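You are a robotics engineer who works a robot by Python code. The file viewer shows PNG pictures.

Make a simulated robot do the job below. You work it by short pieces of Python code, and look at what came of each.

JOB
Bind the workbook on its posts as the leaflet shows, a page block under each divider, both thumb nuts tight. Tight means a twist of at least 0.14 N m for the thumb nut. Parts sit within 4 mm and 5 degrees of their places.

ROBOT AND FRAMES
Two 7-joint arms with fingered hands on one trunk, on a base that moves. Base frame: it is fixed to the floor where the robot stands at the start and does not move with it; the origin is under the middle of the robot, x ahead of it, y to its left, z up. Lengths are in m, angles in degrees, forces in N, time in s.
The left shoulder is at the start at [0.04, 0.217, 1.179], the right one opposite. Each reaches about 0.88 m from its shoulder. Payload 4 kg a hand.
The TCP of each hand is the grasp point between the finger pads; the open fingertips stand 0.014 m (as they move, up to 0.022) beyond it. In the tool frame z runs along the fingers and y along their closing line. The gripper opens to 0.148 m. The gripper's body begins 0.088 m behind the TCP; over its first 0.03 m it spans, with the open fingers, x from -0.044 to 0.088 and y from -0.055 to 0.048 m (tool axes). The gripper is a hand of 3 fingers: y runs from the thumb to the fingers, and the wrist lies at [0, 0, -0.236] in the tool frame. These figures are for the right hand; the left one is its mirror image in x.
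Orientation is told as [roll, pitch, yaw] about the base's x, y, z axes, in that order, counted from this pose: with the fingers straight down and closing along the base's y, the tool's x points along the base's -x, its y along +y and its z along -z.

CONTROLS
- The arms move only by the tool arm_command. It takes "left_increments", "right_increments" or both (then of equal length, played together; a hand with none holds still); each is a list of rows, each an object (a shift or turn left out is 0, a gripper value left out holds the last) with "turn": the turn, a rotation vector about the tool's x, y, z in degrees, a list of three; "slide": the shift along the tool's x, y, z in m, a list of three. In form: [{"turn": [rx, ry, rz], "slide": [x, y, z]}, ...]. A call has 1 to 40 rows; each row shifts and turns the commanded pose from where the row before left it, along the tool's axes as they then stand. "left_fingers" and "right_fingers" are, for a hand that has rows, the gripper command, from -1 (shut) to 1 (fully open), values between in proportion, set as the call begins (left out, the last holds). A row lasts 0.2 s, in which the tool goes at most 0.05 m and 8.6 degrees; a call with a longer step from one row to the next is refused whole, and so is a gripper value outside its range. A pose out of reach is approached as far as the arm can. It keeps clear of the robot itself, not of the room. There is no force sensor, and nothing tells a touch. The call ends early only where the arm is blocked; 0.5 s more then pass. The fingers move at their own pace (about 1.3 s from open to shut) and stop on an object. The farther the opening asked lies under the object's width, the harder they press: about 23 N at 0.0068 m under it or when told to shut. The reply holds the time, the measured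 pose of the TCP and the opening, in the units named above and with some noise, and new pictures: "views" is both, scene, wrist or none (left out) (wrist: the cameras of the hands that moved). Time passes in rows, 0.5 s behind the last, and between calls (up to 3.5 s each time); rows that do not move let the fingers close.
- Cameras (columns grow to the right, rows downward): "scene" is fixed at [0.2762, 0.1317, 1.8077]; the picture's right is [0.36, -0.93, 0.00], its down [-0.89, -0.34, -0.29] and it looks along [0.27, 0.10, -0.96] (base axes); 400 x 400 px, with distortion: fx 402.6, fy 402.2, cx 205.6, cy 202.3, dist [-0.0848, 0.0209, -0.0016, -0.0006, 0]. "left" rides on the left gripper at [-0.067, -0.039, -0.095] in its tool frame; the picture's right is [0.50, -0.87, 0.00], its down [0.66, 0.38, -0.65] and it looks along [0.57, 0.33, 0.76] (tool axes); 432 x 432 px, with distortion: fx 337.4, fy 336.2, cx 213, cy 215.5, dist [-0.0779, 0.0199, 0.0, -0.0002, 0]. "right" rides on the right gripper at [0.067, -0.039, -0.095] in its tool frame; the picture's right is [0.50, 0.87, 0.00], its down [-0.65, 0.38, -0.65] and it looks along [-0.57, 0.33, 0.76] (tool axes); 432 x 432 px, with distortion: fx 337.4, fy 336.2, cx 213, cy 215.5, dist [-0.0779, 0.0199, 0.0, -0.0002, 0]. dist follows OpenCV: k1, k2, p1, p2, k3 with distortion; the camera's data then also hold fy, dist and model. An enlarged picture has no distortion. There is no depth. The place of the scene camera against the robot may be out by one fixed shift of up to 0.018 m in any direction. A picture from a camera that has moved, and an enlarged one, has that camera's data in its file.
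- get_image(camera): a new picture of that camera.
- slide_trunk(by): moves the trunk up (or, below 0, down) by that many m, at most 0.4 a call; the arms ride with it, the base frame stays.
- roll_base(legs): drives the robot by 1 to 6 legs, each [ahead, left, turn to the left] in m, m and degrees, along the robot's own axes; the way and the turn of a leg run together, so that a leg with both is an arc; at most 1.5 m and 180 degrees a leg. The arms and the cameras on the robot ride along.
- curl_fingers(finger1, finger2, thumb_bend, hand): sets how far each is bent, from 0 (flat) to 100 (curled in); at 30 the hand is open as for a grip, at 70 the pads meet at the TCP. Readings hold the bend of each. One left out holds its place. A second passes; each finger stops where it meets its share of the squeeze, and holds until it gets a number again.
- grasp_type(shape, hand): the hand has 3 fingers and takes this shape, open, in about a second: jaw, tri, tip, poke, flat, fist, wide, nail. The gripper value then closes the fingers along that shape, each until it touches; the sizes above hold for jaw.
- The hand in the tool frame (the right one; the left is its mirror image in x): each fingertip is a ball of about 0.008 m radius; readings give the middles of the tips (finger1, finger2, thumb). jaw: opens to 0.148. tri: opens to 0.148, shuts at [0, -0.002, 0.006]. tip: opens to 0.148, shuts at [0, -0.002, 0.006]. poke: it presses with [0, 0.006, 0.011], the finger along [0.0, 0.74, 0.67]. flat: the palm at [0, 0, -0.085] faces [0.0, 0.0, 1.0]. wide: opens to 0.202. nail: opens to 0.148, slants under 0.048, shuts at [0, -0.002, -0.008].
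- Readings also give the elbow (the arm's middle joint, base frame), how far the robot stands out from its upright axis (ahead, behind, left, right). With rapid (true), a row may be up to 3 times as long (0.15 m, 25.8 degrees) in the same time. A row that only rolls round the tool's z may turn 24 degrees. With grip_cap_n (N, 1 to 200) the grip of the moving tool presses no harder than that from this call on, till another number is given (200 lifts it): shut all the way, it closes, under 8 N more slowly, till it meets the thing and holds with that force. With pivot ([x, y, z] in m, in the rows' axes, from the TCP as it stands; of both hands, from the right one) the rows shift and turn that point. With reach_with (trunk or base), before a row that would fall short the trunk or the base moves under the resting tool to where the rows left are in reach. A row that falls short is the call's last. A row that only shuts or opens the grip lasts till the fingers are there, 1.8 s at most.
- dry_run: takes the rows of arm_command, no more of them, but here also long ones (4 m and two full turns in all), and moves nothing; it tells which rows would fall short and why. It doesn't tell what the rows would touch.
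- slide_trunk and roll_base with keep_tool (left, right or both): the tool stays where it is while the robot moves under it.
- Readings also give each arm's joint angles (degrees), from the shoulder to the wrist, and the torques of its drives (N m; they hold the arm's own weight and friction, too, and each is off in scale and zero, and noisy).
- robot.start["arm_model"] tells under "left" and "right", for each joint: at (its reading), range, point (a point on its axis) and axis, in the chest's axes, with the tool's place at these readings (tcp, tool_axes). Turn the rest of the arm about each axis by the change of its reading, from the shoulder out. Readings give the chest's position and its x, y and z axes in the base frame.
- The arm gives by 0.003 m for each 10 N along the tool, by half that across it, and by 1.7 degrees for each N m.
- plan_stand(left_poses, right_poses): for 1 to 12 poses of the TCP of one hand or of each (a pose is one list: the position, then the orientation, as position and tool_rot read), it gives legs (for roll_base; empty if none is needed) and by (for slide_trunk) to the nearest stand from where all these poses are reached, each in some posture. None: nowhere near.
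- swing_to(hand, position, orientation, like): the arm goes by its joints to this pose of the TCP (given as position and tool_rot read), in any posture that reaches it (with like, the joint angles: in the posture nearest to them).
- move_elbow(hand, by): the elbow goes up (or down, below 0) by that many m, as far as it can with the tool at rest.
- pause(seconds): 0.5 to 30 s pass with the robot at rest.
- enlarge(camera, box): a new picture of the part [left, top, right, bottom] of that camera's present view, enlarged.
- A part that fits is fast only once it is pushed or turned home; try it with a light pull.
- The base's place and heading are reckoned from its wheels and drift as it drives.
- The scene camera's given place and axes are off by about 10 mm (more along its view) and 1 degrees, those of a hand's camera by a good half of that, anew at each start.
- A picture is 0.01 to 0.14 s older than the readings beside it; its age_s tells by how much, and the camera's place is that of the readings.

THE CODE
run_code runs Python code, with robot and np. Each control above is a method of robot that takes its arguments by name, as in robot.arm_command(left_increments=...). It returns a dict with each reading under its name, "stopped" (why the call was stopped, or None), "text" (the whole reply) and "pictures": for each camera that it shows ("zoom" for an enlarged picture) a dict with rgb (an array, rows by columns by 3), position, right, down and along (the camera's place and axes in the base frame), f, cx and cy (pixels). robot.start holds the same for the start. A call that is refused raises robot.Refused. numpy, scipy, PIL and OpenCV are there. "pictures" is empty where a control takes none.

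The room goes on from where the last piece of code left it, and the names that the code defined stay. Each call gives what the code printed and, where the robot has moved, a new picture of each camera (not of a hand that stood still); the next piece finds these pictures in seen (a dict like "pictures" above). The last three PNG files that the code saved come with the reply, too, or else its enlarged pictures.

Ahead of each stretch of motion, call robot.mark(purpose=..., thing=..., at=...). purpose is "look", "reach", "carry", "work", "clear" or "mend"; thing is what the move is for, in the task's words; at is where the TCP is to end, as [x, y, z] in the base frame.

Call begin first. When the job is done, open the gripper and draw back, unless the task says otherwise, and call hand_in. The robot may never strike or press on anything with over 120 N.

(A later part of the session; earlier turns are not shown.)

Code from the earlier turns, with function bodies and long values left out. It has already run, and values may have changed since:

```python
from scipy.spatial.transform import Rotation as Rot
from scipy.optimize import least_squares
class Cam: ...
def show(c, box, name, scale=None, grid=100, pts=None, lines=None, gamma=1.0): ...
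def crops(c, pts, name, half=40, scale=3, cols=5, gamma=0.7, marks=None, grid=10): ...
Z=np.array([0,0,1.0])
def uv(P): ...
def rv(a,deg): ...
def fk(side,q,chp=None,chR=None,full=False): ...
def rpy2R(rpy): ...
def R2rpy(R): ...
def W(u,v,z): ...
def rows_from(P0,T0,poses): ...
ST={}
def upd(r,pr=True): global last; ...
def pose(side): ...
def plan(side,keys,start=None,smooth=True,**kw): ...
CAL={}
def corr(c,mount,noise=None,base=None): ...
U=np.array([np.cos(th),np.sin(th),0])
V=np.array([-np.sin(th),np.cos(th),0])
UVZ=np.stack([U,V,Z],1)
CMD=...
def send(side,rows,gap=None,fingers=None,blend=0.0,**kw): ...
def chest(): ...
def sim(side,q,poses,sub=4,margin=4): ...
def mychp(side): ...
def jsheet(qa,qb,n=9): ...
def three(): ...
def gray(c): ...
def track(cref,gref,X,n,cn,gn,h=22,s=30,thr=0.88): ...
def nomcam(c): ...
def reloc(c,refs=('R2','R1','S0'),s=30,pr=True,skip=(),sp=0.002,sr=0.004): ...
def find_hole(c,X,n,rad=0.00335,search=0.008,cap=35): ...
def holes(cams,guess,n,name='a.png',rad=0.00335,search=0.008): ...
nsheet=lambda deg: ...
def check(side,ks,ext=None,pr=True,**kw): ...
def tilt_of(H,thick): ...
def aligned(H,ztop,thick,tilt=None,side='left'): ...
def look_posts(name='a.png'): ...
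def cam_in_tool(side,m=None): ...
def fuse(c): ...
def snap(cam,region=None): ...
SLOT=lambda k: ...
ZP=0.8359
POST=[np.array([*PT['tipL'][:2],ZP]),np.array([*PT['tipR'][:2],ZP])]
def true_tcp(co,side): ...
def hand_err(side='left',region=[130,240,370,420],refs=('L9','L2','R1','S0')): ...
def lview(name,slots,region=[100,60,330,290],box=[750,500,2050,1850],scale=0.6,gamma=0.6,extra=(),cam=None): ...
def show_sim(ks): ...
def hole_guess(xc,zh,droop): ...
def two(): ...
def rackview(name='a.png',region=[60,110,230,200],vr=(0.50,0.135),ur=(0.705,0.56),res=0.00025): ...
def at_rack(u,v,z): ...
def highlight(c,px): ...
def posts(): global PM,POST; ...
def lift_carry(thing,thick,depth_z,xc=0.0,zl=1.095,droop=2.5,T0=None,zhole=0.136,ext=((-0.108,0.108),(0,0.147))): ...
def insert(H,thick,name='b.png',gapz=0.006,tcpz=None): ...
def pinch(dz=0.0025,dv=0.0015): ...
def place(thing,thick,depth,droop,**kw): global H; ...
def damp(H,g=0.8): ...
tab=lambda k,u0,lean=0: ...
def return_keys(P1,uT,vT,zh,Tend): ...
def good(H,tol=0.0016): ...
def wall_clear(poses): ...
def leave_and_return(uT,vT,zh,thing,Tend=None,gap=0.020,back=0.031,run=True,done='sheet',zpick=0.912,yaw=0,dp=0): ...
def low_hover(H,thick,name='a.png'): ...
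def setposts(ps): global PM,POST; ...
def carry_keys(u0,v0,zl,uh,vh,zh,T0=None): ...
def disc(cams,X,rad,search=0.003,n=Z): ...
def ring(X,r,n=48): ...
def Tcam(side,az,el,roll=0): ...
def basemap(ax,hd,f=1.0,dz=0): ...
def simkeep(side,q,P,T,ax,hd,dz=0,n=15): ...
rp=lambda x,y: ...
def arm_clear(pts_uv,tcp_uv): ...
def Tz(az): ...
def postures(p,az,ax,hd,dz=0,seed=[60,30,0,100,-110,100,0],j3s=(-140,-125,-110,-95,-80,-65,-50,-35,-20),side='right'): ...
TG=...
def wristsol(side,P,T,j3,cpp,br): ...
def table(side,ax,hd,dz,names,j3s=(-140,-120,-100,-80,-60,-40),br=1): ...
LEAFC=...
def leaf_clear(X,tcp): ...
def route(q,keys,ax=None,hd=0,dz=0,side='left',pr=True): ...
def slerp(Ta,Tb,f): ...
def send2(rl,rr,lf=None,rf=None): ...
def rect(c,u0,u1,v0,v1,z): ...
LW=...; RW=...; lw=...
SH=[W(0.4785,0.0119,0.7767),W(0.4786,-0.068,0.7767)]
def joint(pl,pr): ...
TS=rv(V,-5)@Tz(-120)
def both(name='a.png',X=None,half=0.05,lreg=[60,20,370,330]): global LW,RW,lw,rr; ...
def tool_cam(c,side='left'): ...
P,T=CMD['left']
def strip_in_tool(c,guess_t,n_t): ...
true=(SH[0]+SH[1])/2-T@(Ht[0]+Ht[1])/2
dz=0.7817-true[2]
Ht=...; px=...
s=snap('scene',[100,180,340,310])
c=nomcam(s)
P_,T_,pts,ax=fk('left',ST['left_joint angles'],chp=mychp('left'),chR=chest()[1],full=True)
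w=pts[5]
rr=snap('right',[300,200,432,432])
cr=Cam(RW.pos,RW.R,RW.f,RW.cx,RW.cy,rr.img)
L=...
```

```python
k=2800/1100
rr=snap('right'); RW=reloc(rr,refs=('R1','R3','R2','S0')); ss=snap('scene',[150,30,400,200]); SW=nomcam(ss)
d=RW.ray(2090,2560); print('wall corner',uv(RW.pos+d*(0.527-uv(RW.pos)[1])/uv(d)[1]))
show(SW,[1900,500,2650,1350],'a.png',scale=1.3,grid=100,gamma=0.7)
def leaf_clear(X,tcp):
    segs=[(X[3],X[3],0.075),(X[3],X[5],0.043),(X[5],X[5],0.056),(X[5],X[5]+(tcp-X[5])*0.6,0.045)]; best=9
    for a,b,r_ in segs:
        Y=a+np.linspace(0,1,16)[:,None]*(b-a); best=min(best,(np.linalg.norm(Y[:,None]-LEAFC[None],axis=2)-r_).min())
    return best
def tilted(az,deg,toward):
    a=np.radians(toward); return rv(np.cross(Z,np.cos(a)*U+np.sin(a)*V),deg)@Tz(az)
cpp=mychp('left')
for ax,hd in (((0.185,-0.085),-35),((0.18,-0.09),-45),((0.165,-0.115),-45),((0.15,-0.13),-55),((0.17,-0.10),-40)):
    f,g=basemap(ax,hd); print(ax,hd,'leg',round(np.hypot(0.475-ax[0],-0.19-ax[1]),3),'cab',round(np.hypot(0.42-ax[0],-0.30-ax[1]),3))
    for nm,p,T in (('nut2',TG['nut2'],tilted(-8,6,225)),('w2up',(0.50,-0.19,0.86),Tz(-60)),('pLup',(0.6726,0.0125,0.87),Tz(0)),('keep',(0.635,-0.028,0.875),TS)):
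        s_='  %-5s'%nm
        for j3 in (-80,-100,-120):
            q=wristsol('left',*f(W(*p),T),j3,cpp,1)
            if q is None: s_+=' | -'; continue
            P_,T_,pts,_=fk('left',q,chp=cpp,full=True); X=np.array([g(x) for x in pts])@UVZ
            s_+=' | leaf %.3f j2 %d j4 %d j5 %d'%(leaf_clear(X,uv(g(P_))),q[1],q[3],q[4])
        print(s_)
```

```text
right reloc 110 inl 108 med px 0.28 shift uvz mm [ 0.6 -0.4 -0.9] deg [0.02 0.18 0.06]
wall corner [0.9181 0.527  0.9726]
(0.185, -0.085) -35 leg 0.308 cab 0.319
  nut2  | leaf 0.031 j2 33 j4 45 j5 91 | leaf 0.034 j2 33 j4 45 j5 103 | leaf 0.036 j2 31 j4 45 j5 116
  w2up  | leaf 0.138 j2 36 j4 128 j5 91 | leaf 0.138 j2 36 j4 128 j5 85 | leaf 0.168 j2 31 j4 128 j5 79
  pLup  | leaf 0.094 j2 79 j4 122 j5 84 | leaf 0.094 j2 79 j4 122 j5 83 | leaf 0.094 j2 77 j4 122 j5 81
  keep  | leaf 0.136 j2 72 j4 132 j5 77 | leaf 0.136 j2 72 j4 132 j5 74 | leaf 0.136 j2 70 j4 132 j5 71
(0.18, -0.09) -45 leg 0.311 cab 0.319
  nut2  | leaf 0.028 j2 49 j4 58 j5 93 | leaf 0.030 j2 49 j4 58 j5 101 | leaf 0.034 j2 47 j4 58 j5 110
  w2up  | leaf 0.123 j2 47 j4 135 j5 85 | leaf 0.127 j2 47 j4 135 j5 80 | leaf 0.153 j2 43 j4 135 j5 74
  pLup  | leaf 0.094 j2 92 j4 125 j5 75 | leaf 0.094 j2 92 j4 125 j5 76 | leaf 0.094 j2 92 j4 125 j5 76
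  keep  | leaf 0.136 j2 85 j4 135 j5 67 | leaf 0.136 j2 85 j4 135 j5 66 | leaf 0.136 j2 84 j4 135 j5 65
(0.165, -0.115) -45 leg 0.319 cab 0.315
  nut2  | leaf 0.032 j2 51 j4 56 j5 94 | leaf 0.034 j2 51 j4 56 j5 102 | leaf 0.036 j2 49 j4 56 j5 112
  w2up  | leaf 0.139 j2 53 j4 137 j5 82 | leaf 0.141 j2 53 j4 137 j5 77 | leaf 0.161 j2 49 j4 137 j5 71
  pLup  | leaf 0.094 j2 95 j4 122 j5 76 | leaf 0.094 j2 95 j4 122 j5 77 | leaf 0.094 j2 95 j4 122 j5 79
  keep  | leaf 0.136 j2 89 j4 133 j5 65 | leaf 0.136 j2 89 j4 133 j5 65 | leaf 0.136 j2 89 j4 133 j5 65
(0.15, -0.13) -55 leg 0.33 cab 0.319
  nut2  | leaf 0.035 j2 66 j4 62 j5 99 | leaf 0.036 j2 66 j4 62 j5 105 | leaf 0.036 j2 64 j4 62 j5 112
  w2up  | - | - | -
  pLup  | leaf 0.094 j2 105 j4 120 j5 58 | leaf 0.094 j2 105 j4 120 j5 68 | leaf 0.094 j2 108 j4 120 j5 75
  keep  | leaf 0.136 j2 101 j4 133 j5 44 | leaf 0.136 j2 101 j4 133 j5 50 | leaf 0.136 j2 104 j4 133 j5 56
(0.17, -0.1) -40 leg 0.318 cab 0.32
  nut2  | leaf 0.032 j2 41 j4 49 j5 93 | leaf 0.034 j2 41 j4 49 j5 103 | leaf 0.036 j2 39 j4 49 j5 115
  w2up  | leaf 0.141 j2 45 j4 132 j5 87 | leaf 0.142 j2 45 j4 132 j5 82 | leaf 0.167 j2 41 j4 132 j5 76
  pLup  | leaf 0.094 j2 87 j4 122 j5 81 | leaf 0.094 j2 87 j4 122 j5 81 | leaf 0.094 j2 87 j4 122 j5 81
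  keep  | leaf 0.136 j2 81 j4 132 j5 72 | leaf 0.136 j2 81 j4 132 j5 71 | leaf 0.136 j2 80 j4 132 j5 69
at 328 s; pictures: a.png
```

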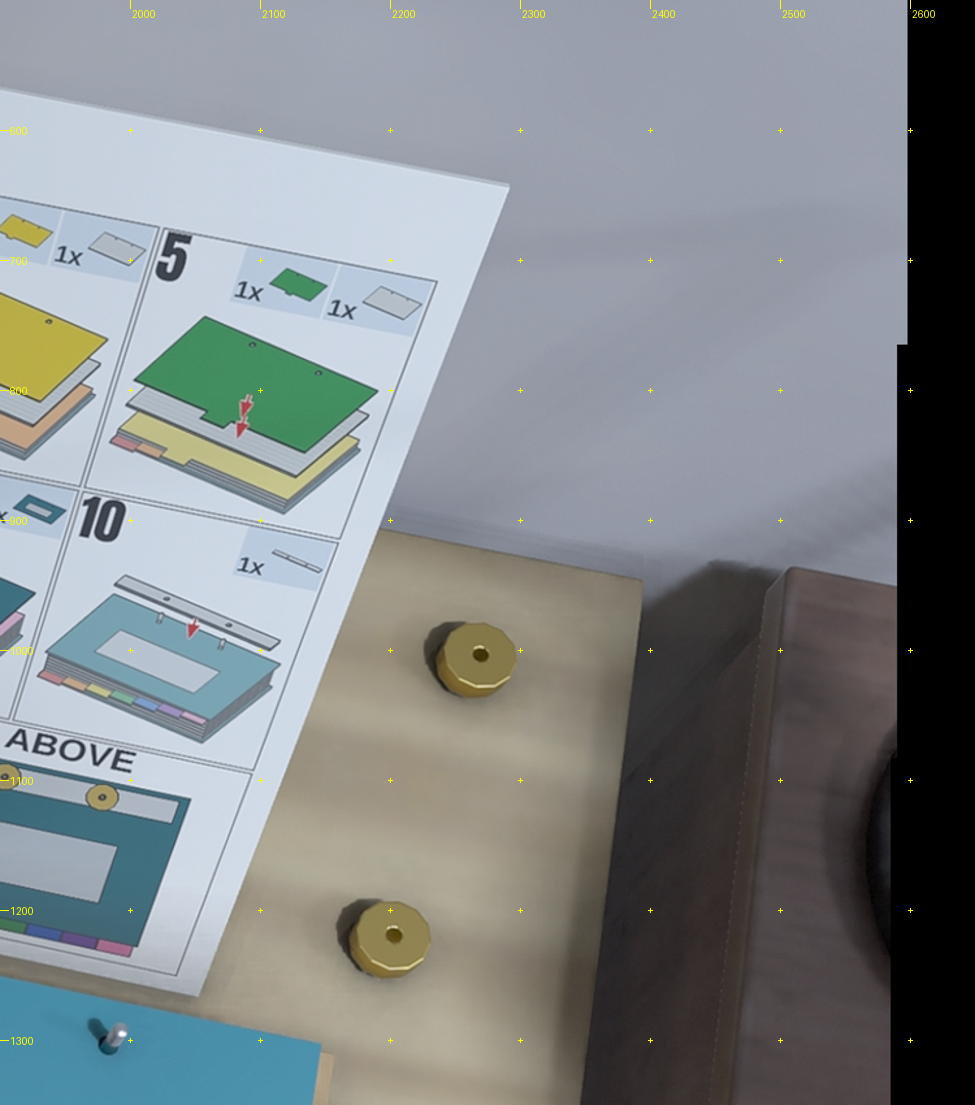

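```python
print('cabinet corner',uv(RW.onz(703*k,148*k,0.80)))
P,T=CMD['left']; u0,v0,z0=uv(P)
Tc=rv(Z,1.5)@T
ks=[(W(u0,v0,z0+0.045),T),(W(u0+0.025,v0,0.868),T),(W(0.56,-0.028,0.878),Tc),(W(0.635,-0.029,0.875),Tc)]
rows,ps=plan('left',ks,start=CMD['left'],vmax=0.03,ramp=3)
t=robot.dry_run(left_increments=rows)['text'].split('\n')[0]; print(len(rows),t); print(np.array([uv(p) for p,_ in ps]).round(3))
if 'every row' in t:
    robot.mark(purpose='carry',thing='metal strip',at=W(0.680,-0.029,0.836).tolist())
    send('left',rows)
    both('a.png',half=0.08)
    P,T=CMD['left']; Ht,px=strip_in_tool(lw,Ht,T.T@Z); print([uv(T@h) for h in Ht])
```

```text
cabinet corner [ 0.4115 -0.2757  0.8   ]
11 every row is in reach
[[ 0.484 -0.027  0.786]
 [ 0.484 -0.027  0.8  ]
 [ 0.484 -0.027  0.823]
 [ 0.491 -0.027  0.85 ]
 [ 0.511 -0.027  0.869]
 [ 0.538 -0.028  0.876]
 [ 0.565 -0.028  0.878]
 [ 0.593 -0.028  0.878]
 [ 0.616 -0.029  0.877]
 [ 0.63  -0.029  0.876]
 [ 0.635 -0.029  0.875]]
t 330.4 n 11 left uvz [ 0.6374 -0.03    0.8763] err mm [ 2.4 -1.   1.3] deg [0.2  0.38 0.09] gap 0.0252 trunk 0.035
   q [64.2, 15.0, -72.1, 56.4, 89.6, -97.8, -42.5] elb [0.399 0.149 1.153] tq [20.86, 0.57, 4.3, 2.57, -0.19, 0.04, -0.04]
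   tips [[-0.0223, 0.0118, 0.0059], [0.0088, -0.0007, 0.0008], [-0.0002, -0.0143, 0.0017]] [61.0, 72.0, 64.0]
   score 0.19 [1574.8  594.4]
   score 0.35 [1022.3 1614.3]
[array([-0.014 ,  0.0426, -0.0011]), array([-0.0065, -0.037 , -0.0011])]
at 330 s; pictures: scene, left, a.png
```

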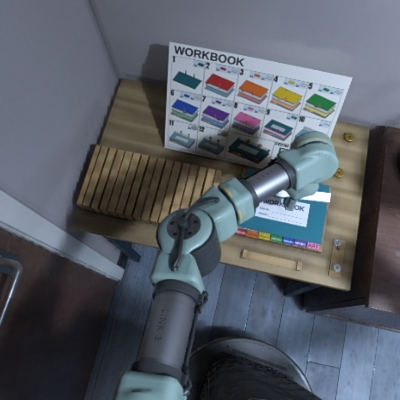

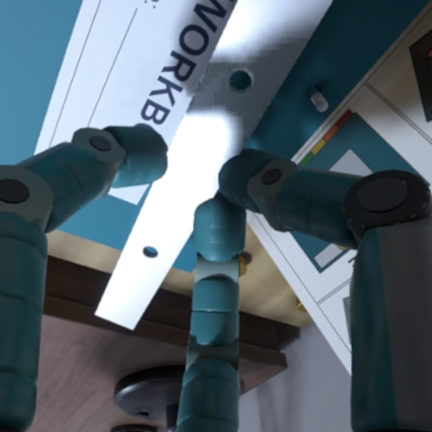

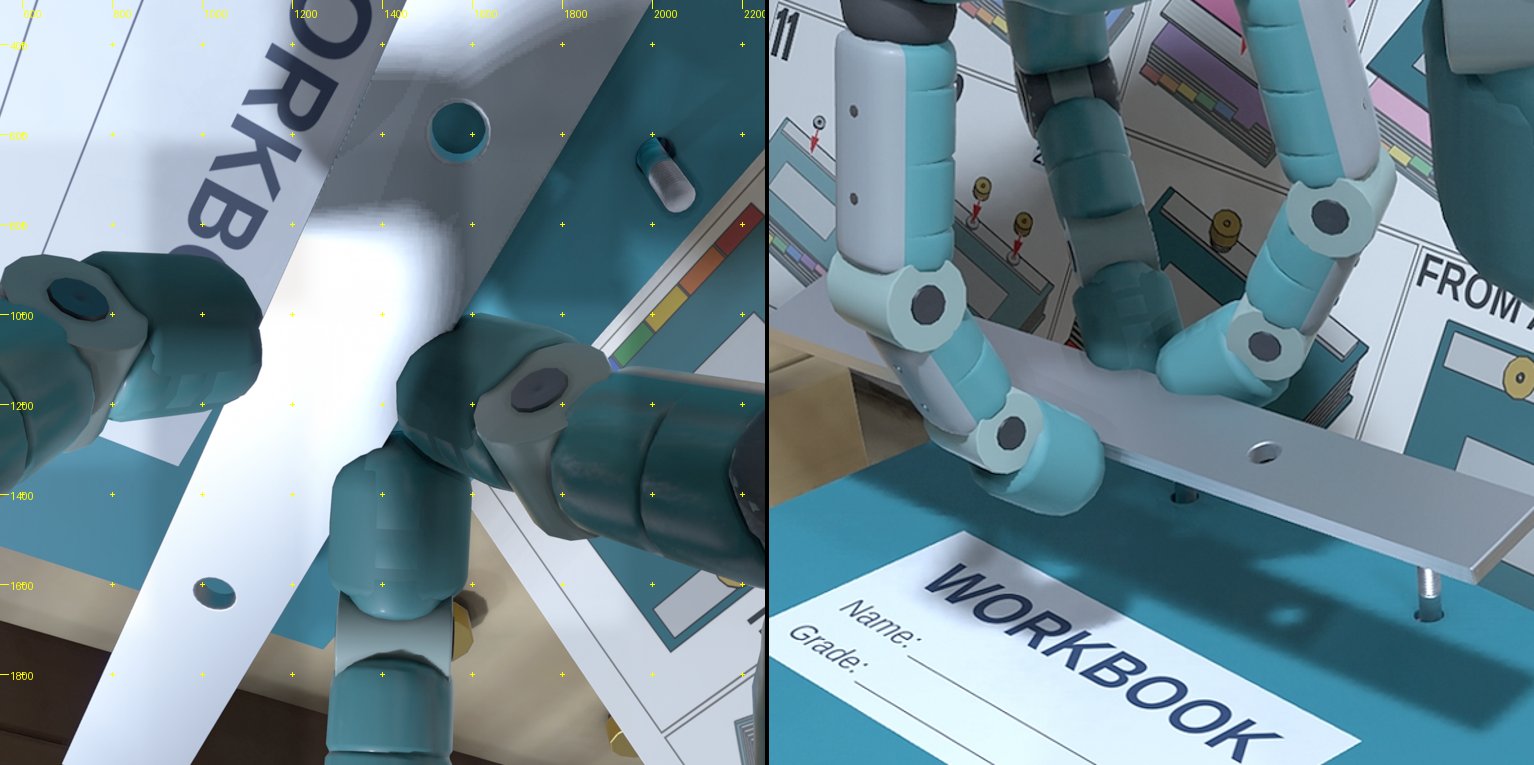

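```python
lw=snap('left'); LW=nomcam(lw)
rr=snap('right',[130,170,400,380]); RW=reloc(rr,refs=('R1','R3','R2','S0'))
P,T=CMD['left']; q=RW.proj(P)
show(RW,[q[0]-520,q[1]-330,q[0]+430,q[1]+250],'b.png',scale=1.6,grid=100,gamma=0.8)
show(LW,[500,0,2300,2300],'a.png',scale=0.6,grid=200,gamma=1.0)
ss=snap('scene',[235,140,345,230]); SW=nomcam(ss); q=SW.proj(P); show(SW,[q[0]-330,q[1]-220,q[0]+330,q[1]+220],'c.png',scale=2,grid=100)
```

```text
right reloc 32 inl 31 med px 0.2 shift uvz mm [ 0.7 -0.4 -1. ] deg [0.02 0.16 0.08]
at 330 s; pictures: b.png, a.png, c.png
```

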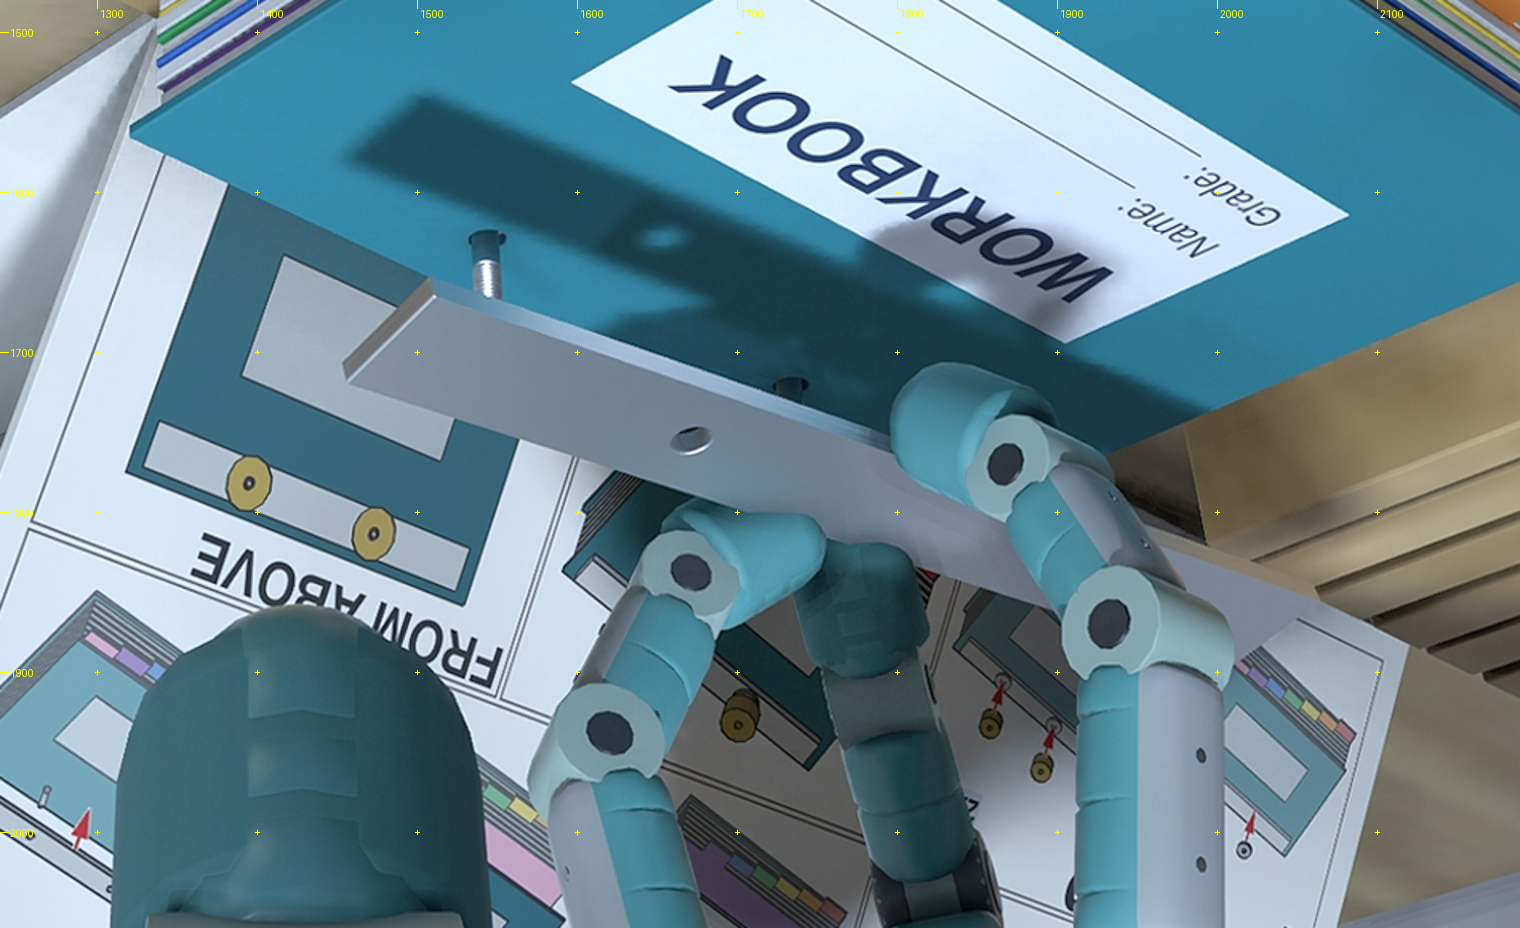

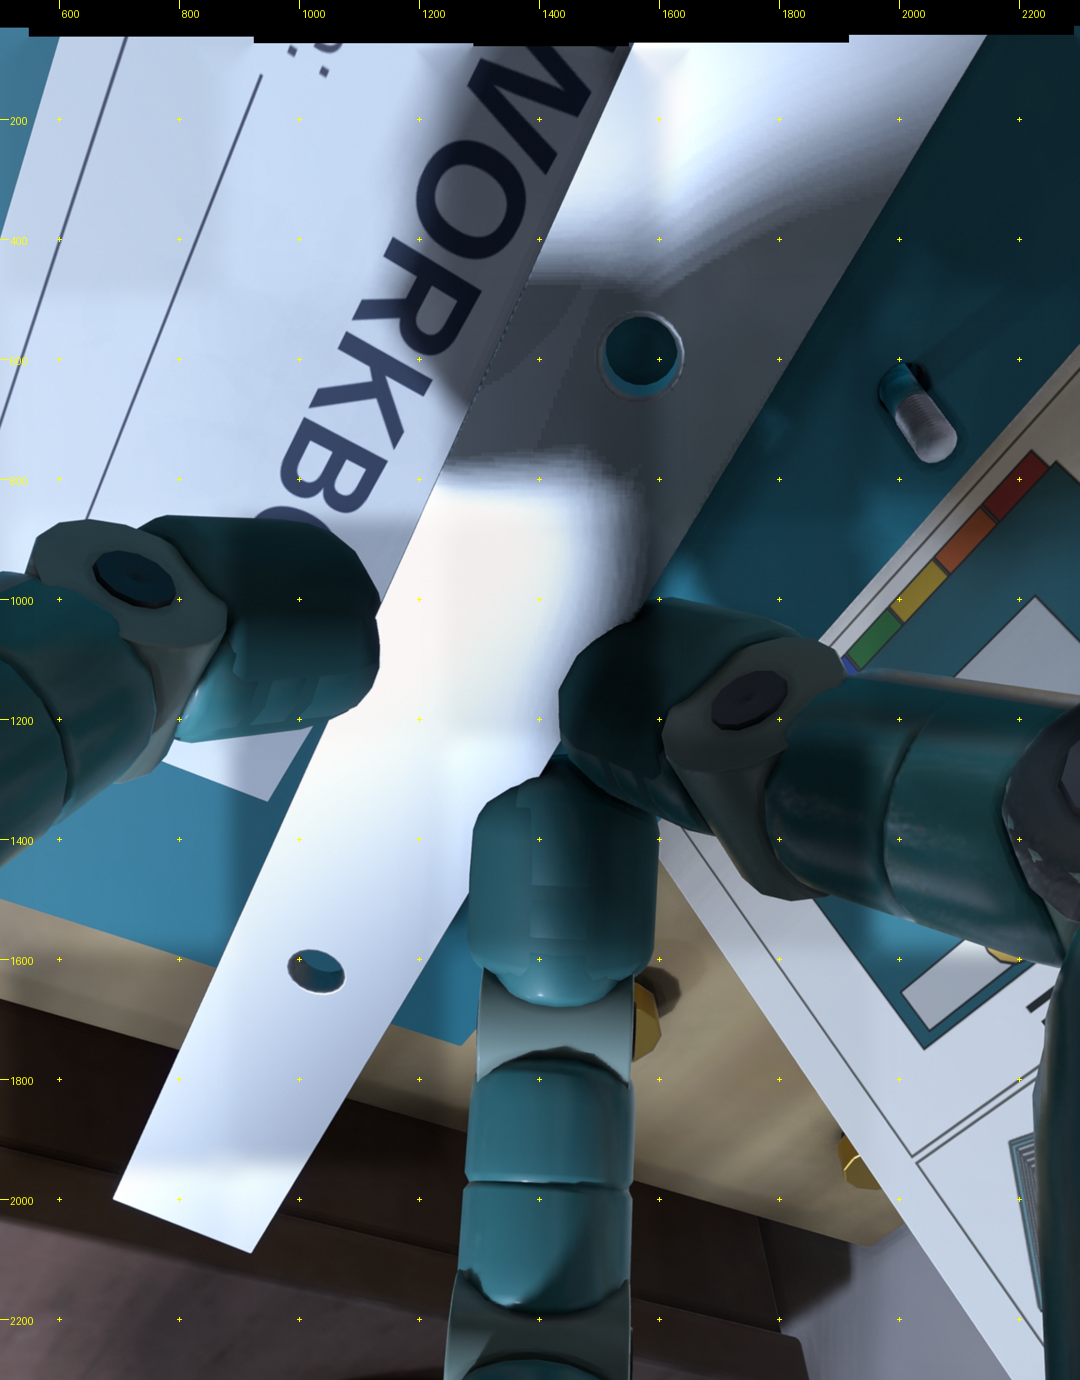

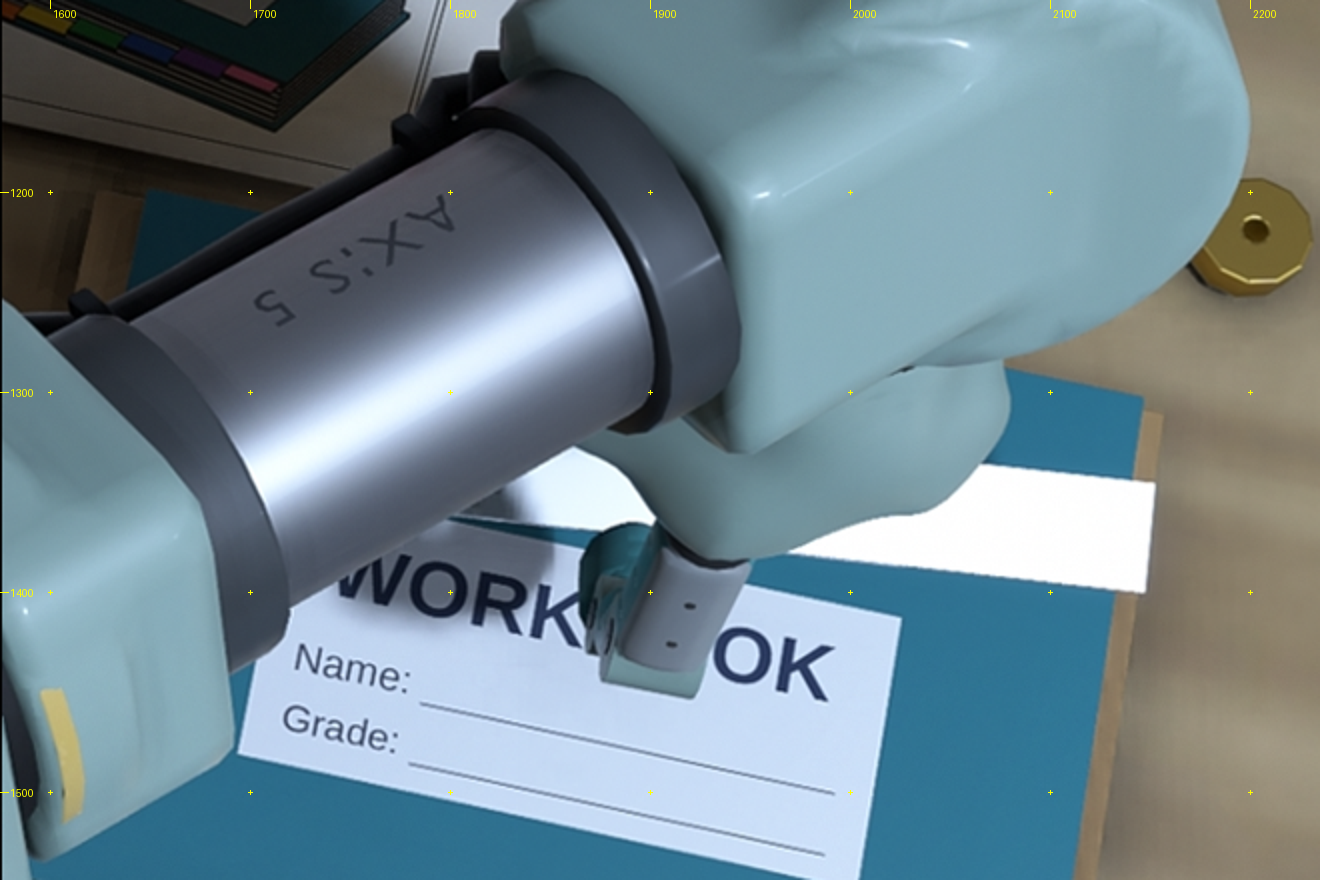

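```python
def strip_pts(x):
    R=Rot.from_rotvec(UVZ@np.radians(x[3:])).as_matrix(); c0=W(*x[:3])
    f=lambda a,b,h=0:c0+R@(U*a+V*b+Z*h)
    return {'hL':f(0,0.04),'hR':f(0,-0.04),'nR':f(-0.011,-0.1),'fR':f(0.011,-0.1),'nL':f(-0.011,0.1),'fL':f(0.011,0.1)}
def fit_strip(pobs,lobs,x0):
    def res(x):
        S=strip_pts(x); r=[]
        for c,nm,p in pobs: r+=list((c.proj(S[nm])-np.array(p))*np.linalg.norm(S[nm]-c.pos)/c.f*1e3)
        for c,(a,b),p in lobs:
            n=np.cross(S[a]-c.pos,S[b]-c.pos); n/=np.linalg.norm(n); r.append(n@c.ray(*p)*np.linalg.norm((S[a]+S[b])/2-c.pos)*1e3)
        return np.array(r)
    r=least_squares(res,x0,x_scale=[1e-3]*3+[1]*3); print('pose',r.x[:3].round(4),'rot about u,v,z',r.x[3:].round(2),'res mm',r.fun.round(2)); return r.x
lp=lambda x,y:(500+x/0.6,y/0.6); rp_=lambda x,y:(1239.4+x/1.6,1480+y/1.6); sp=lambda x,y:(1575+x/2,1104+y/2)
pobs=[(LW,'hL',lp(641,355)),(LW,'hR',lp(316,971)),(LW,'nR',lp(113,1198)),(LW,'fR',lp(251,1253)),(RW,'hR',rp_(691,440)),(RW,'nR',rp_(437,294)),(RW,'fR',rp_(347,379)),(SW,'fR',sp(1155,483)),(SW,'nR',sp(1145,592))]
lobs=[(LW,('nL','nR'),lp(632,45)),(LW,('fL','fR'),lp(986,37)),(RW,('nL','nR'),rp_(1325,603)),(RW,('fL','fR'),rp_(1050,600))]
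xs=fit_strip(pobs,lobs,[0.625,-0.027,0.873,0,0,0])
xl=fit_strip([o for o in pobs if o[0] is LW],[o for o in lobs if o[0] is LW],xs)
xr=fit_strip([o for o in pobs if o[0] is not LW],[o for o in lobs if o[0] is not LW],xs)
Pt,Tt=true_tcp(LW,'left'); print('tcp',uv(Pt)); print([uv(Pt+Tt@np.array(t)).round(4) for t in ST['left_fingertips']])
Rs=Rot.from_rotvec(UVZ@np.radians(xl[3:])).as_matrix(); print('tips in strip frame',[(uv(Rs.T@(Pt+Tt@np.array(t)-W(*xl[:3])))*1e3).round(1) for t in ST['left_fingertips']])
```

```text
pose [ 0.6271 -0.0273  0.872 ] rot about u,v,z [ -1.4  -11.28   5.52] res mm [ 0.12 -0.29  0.24 -0.36 -0.29  0.29  0.13 -0.3   0.18 -0.26 -0.25  0.2  -0.32  0.1   0.19  0.14  0.09  0.21  0.   -0.12 -0.35  0.86]
pose [ 0.6269 -0.0274  0.8725] rot about u,v,z [ -0.97 -13.1    5.62] res mm [-0.05  0.04  0.12 -0.07 -0.09 -0.01  0.04  0.04 -0.09  0.07]
pose [ 0.6274 -0.0271  0.8716] rot about u,v,z [-1.65 -9.73  5.34] res mm [ 0.12 -0.36 -0.07  0.46 -0.28 -0.15 -0.09  0.12 -0.1   0.1  -0.3   0.51]
tcp [ 0.6364 -0.0293  0.8756]
[array([ 0.6117, -0.029 ,  0.8677]), array([ 0.6445, -0.0329,  0.8754]), array([ 0.6431, -0.0166,  0.8745])]
tips in strip frame [array([-16. ,   0. ,  -1.3]), array([17.1, -7.2, -1.2]), array([17.2,  9.1, -1.7])]
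at 330 s; pictures: none, as the robot has not moved
```

```python
Pt,Tt=true_tcp(LW,'left')
xs_=(xs+xl)/2; S=strip_pts(xs_); S_T={k_:Tt.T@(v_-Pt) for k_,v_ in S.items()}
x0,y0,h0=ST['robot x, y, heading']; d=(W(0.175,-0.092,0)-np.array([x0,y0,0]))[:2]; th=np.radians(-36)
A=np.array([[np.sin(th),-(1-np.cos(th))],[1-np.cos(th),np.sin(th)]])/th; leg=np.linalg.solve(A,d); print(d,leg)
robot.mark(purpose='carry',thing='metal strip',at=W(0.680,-0.029,0.836).tolist())
r=robot.roll_base(legs=[[float(leg[0]),float(leg[1]),-36.0]],keep_tool='both'); upd(r,False); print(r['text'][:1500])
for s_ in ('left','right'): print(s_,uv(pose(s_)[0]),uv(pose(s_)[0]-CMD[s_][0])*1e3,np.degrees(uv(Rot.from_matrix(pose(s_)[1]@CMD[s_][1].T).as_rotvec())))
```

```text
[0.1722 0.0156] [0.1616 0.0692]
t: 335.9
left_position: [0.6303, 0.06, 0.8764]
left_tool_rot: [-2.2, 4.0, 159.8]
left_finger_gap: 0.025
left_shape: jaw
left_bend: [60.0, 72.0, 64.0]
left_fingertips: [[-0.0227, 0.0111, 0.0068], [0.0071, -0.0002, 0.002], [-0.0002, -0.0143, 0.0017]]
left_joint angles: [39.3, 74.8, -75.5, 131.2, 77.7, -88.2, 11.5]
left_joint torques: [7.9, 8.07, 4.41, 2.82, 0.0, -0.15, -0.05]
left_elbow: [0.6044, 0.3209, 1.2087]
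right_position: [0.4542, -0.2941, 1.0231]
right_tool_rot: [5.6, -9.5, 19.6]
right_finger_gap: 0.148
right_shape: jaw
right_bend: [30.0, 30.0, 30.0]
right_fingertips: [[0.0705, 0.0411, 0.0064], [-0.0713, 0.0413, 0.0063], [0.0, -0.0822, 0.0064]]
right_joint angles: [87.0, 26.2, -96.3, 129.7, -127.3, 89.9, 113.3]
right_joint torques: [16.33, -0.59, 6.02, 1.35, -0.19, -0.42, -0.13]
right_elbow: [0.2939, -0.5747, 1.2771]
trunk travel left (down, up): [-0.47, 0.036]
robot x, y, heading: [0.1829, -0.0706, -34.2]
stands out: [0.449, 0.276, 0.633, 0.411]
chest position: [0.1865, -0.0704, 1.2997]
chest axes: [[0.8229, -0.5682, -0.0032], [0.5682, 0.8229, -0.0015], [0.0035, -0.0006, 1.0]]
left [ 0.6329 -0.0163  0.8764] [-2.0594 12.7444  1.4   ] [-0.1152  0.4327  1.4635]
right [ 0.4155 -0.3466  1.0231] [ 4.9532 10.2244  0.9364] [-0.0464  0.1579  1.2162]
at 336 s; pictures: scene, right, left
```

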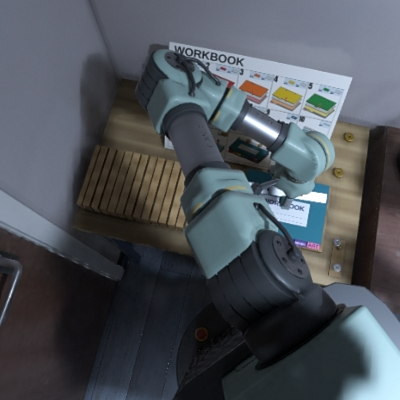

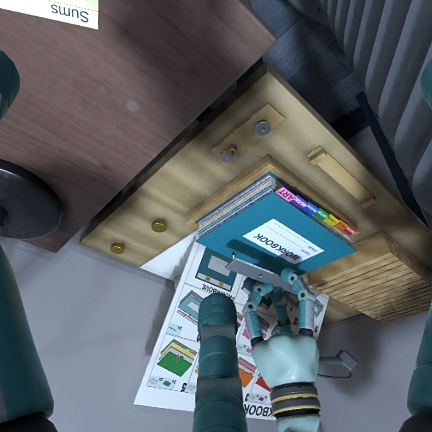

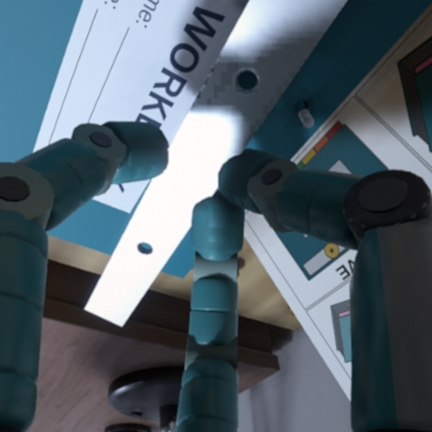

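```python
rr=snap('right'); lw=snap('left')
RW=reloc(rr,refs=('R1','R3','R2','S0'),s=70,sp=0.01,sr=0.02)
cn=corr(rr,CAL['mount']['right'])
Rd=RW.R@cn.R.T; w=Rot.from_matrix(Rd).as_rotvec(); yaw=w[2]; t=RW.pos-rv(Z,np.degrees(yaw))@cn.pos
print('right: rot',np.degrees(w),'t',t)
BOFF=np.array([t[0],t[1],yaw])
RW=reloc(rr,refs=('R1','R3','R2','S0'))
LW=reloc(lw,refs=('L9','L2','R1','S0','R3'),s=50,sp=0.004,sr=0.008)
show(LW,[500,0,2500,2400],'a.png',scale=0.55,grid=200,gamma=1.0,pts=[LW.proj(p) for p in POST])
q=RW.proj(W(0.63,-0.025,0.87)); print(q); show(RW,[1250,1480,2200,2060],'b.png',scale=1.6,grid=100,gamma=0.8,pts=[RW.proj(p) for p in POST])
```

```text
right reloc 41 inl 37 med px 0.35 shift uvz mm [-1.  -1.7  0.1] deg [ 0.03  0.04 -0.64]
right: rot [ 0.025   0.0412 -0.6915] t [0.0025 0.0044 0.0001]
right reloc 39 inl 38 med px 0.3 shift uvz mm [-0.1  0.1  0.1] deg [ 0.03  0.03 -0.01]
left reloc 8 inl 8 med px 0.42 shift uvz mm [-0.1 -0.7 -0.2] deg [ 0.09 -0.03 -0.01]
[1761.5527 1787.2921]
at 336 s; pictures: a.png, b.png
```

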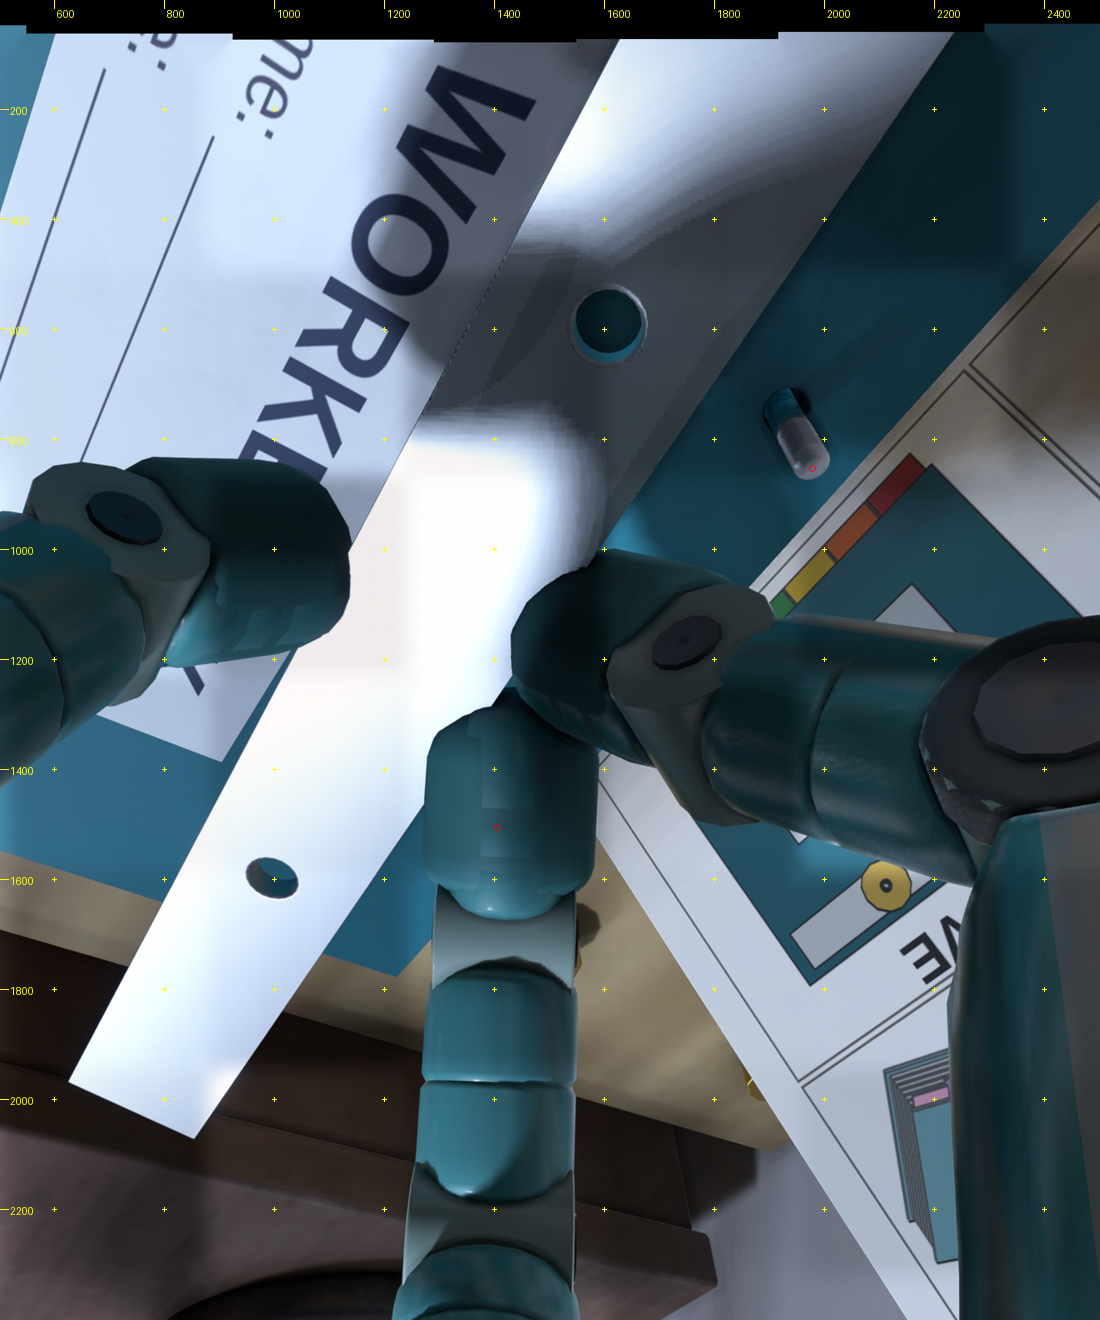

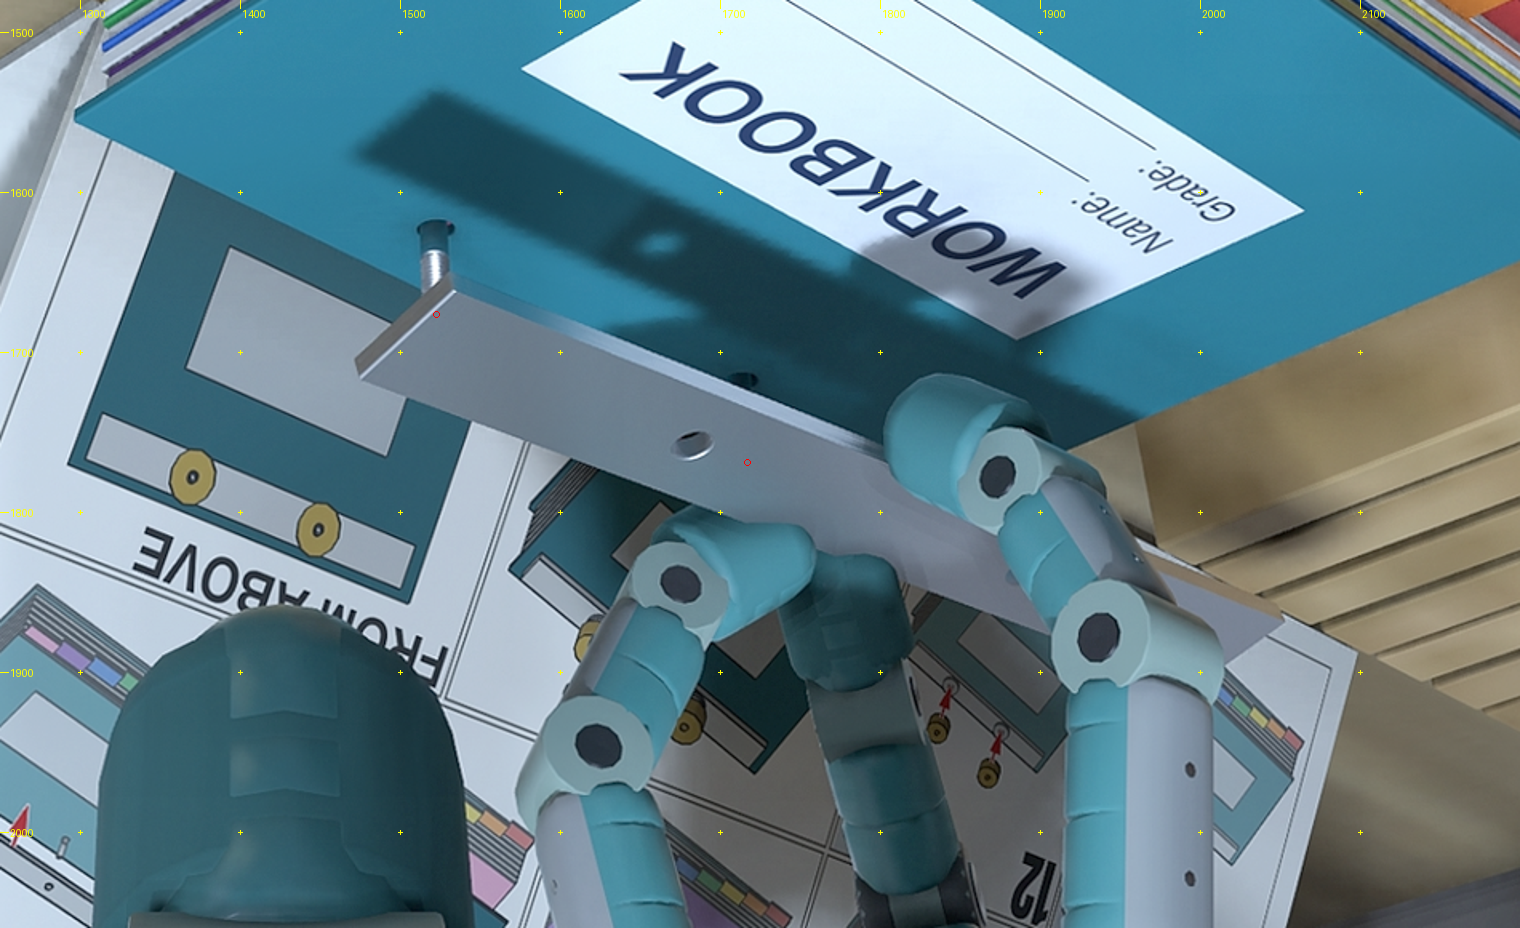

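```python
def bfix(P,T):
    Rb=rv(Z,np.degrees(BOFF[2])); return Rb@P+np.array([BOFF[0],BOFF[1],0]),Rb@T
def pose(side): return bfix(np.array(ST[side+'_position'],float),rpy2R(ST[side+'_tool_rot']))
def chest(): return bfix(np.array(ST['chest position']),np.array(ST['chest axes']).T)
def mychp(side):
    cp,cR=chest(); return cp+pose(side)[0]-fk(side,ST[side+'_joint angles'],chp=cp,chR=cR)[0]
lp=lambda x,y:(500+x/0.55,y/0.55); rp_=lambda x,y:(1250+x/1.6,1480+y/1.6)
pobs=[(LW,'hL',lp(608,325)),(LW,'hR',lp(272,878)),(LW,'nR',lp(68,1081)),(LW,'fR',lp(194,1139)),(RW,'hR',rp_(691,445)),(RW,'nR',rp_(456,291)),(RW,'fR',rp_(361,378)),(RW,'nL',rp_(1284,618))]
lobs=[(LW,('nL','nR'),lp(619,39)),(LW,('fL','fR'),lp(954,33)),(RW,('fL','fR'),rp_(1050,635))]
xs=fit_strip(pobs,lobs,xs); xl=fit_strip([o for o in pobs if o[0] is LW],[o for o in lobs if o[0] is LW],xs)
Pt,Tt=true_tcp(LW,'left'); print('tcp',uv(Pt),uv(pose('left')[0]))
CMD['left']=(Pt.copy(),Tt.copy()); CMD['right']=true_tcp(RW,'right')
Rs=Rot.from_rotvec(UVZ@np.radians(xs[3:])).as_matrix(); print('tips in strip frame',[(uv(Rs.T@(Pt+Tt@np.array(t)-W(*xs[:3])))*1e3).round(1) for t in ST['left_fingertips']])
def strip_goal(x,ztop,tilt=0):
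    P,T=CMD['left']; Rs=Rot.from_rotvec(UVZ@np.radians(x[3:])).as_matrix(); b=POST[0]-POST[1]
    Rc=rv(Z,np.degrees(np.arctan2(-b@U,b@V)))@rv(V,tilt)@Rs.T; m=(POST[0]+POST[1])/2
    return np.array([m[0],m[1],ztop])+Rc@(P-W(*x[:3])),Rc@T
G=strip_goal(xs,ZP+0.007); print(uv(G[0]),R2rpy(G[1]),uv(G[1][:,2]))
P,T=CMD['left']
ks=[(P+(G[0]-P)*0.8+Z*0.014,slerp(T,G[1],0.85)),G]
rows,ps=plan('left',ks,start=CMD['left'],vmax=0.02,wmax=4,ramp=2); print(len(rows),robot.dry_run(left_increments=rows)['text'].split('\n')[0])
o=sim('left',ST['left_joint angles'],ps); print(np.round(o[-1][0]),o[-1][1])
for P_,T_ in ps: print(uv(P_+T_@(T.T@(W(*xs[:3])-P))).round(4))
```

```text
pose [ 0.6269 -0.0175  0.8719] rot about u,v,z [ -1.72 -14.48   3.05] res mm [ 0.16 -0.17  0.21 -0.28 -0.22  0.1  -0.18  0.14  0.28 -0.09 -0.22 -0.23 -0.49  0.17  0.15  0.12  0.13  0.02 -0.15]
pose [ 0.6267 -0.0175  0.8725] rot about u,v,z [ -1.26 -14.44   3.2 ] res mm [-0.03  0.03  0.11 -0.06 -0.04  0.01 -0.01  0.02 -0.09  0.07]
tcp [ 0.6367 -0.0201  0.8758] [ 0.6358 -0.0198  0.8764]
tips in strip frame [array([-15.6,  -0.9,  -1. ]), array([16.1, -6.5, -1.8]), array([17.2,  9.3, -1.1])]
[ 0.683  -0.0305  0.8442] [  3.2917  -9.4503 155.8612] [-0.1701  0.0354 -0.9848]
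7 every row is in reach
[ 43.  69. -74. 106. 101. -86. -17.] [0.6587 0.2088 1.1887]
[ 0.6297 -0.0181  0.872 ]
[ 0.6377 -0.0199  0.8716]
[ 0.6478 -0.022   0.8697]
[ 0.6573 -0.024   0.8661]
[ 0.6666 -0.026   0.8586]
[ 0.6712 -0.027   0.8469]
[ 0.6726 -0.0273  0.8429]
at 336 s; pictures: scene
```

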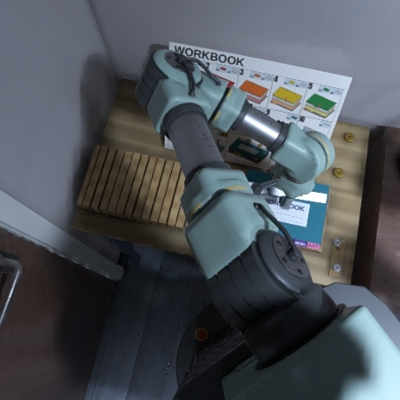

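```python
x_old=xs.copy(); P0,T0=CMD['left']
S_T={k_:T0.T@(v_-P0) for k_,v_ in strip_pts(xs).items()}; RS_T=T0.T@Rs
send('left',rows)
def pred_strip():
    P,T=CMD['left']; c0=P+T@(S_T['hL']+S_T['hR'])/2
    return np.concatenate([uv(c0),np.degrees(uv(Rot.from_matrix(T@RS_T).as_rotvec()))])
def meas_strip():
    global LW,RW,lw,rr
    lw=snap('left'); LW=reloc(lw,refs=('L9','L2','R1','S0','R3'),s=40)
    rr=snap('right',[130,170,400,380]); RW=reloc(rr,refs=('R1','R3','R2','S0'))
    x=pred_strip(); S=strip_pts(x); Pt,Tt=true_tcp(LW,'left'); print('tcp true-cmd',(uv(Pt-CMD['left'][0])*1e3).round(1))
    L=lambda c:[[tuple(c.proj(S[n])) for n in ('nL','nR','fR','fL','nL')]]+[[tuple(c.proj(y)) for y in ring(S[n],0.0034)] for n in ('hL','hR')]
    show(LW,[500,0,2500,2400],'a.png',scale=0.55,grid=200,pts=[LW.proj(p) for p in POST],lines=L(LW))
    show(RW,[1250,1480,2200,2060],'b.png',scale=1.6,grid=100,gamma=0.8,pts=[RW.proj(p) for p in POST],lines=L(RW))
    return x
xp=meas_strip(); print(xp)
```

```text
t 338.7 n 7 left uvz [ 0.6819 -0.0309  0.845 ] err mm [-1.1 -0.4  0.8] deg [-0.05 -0.26  0.03] gap 0.0244 trunk 0.036
   q [43.3, 68.9, -73.4, 106.8, 100.3, -85.8, -16.8] elb [0.652 0.213 1.192] tq [10.11, 8.23, 5.23, 1.67, 0.08, -0.02, 0.03]
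   tips [[-0.0228, 0.0098, 0.0068], [0.0076, -0.001, 0.0013], [-0.0002, -0.0143, 0.0017]] [61.0, 72.0, 64.0]
left reloc 7 inl 6 med px 0.34 shift uvz mm [-0.1 -1.4  0.3] deg [0.02 0.05 0.03]
right reloc 47 inl 47 med px 0.27 shift uvz mm [0.1 0.1 0.2] deg [-0.    0.12 -0.08]
tcp true-cmd [-0.2 -1.4  0.7]
[ 0.6726 -0.0273  0.8429  0.      0.      0.0847]
at 339 s; pictures: scene, left, a.png, b.png
```

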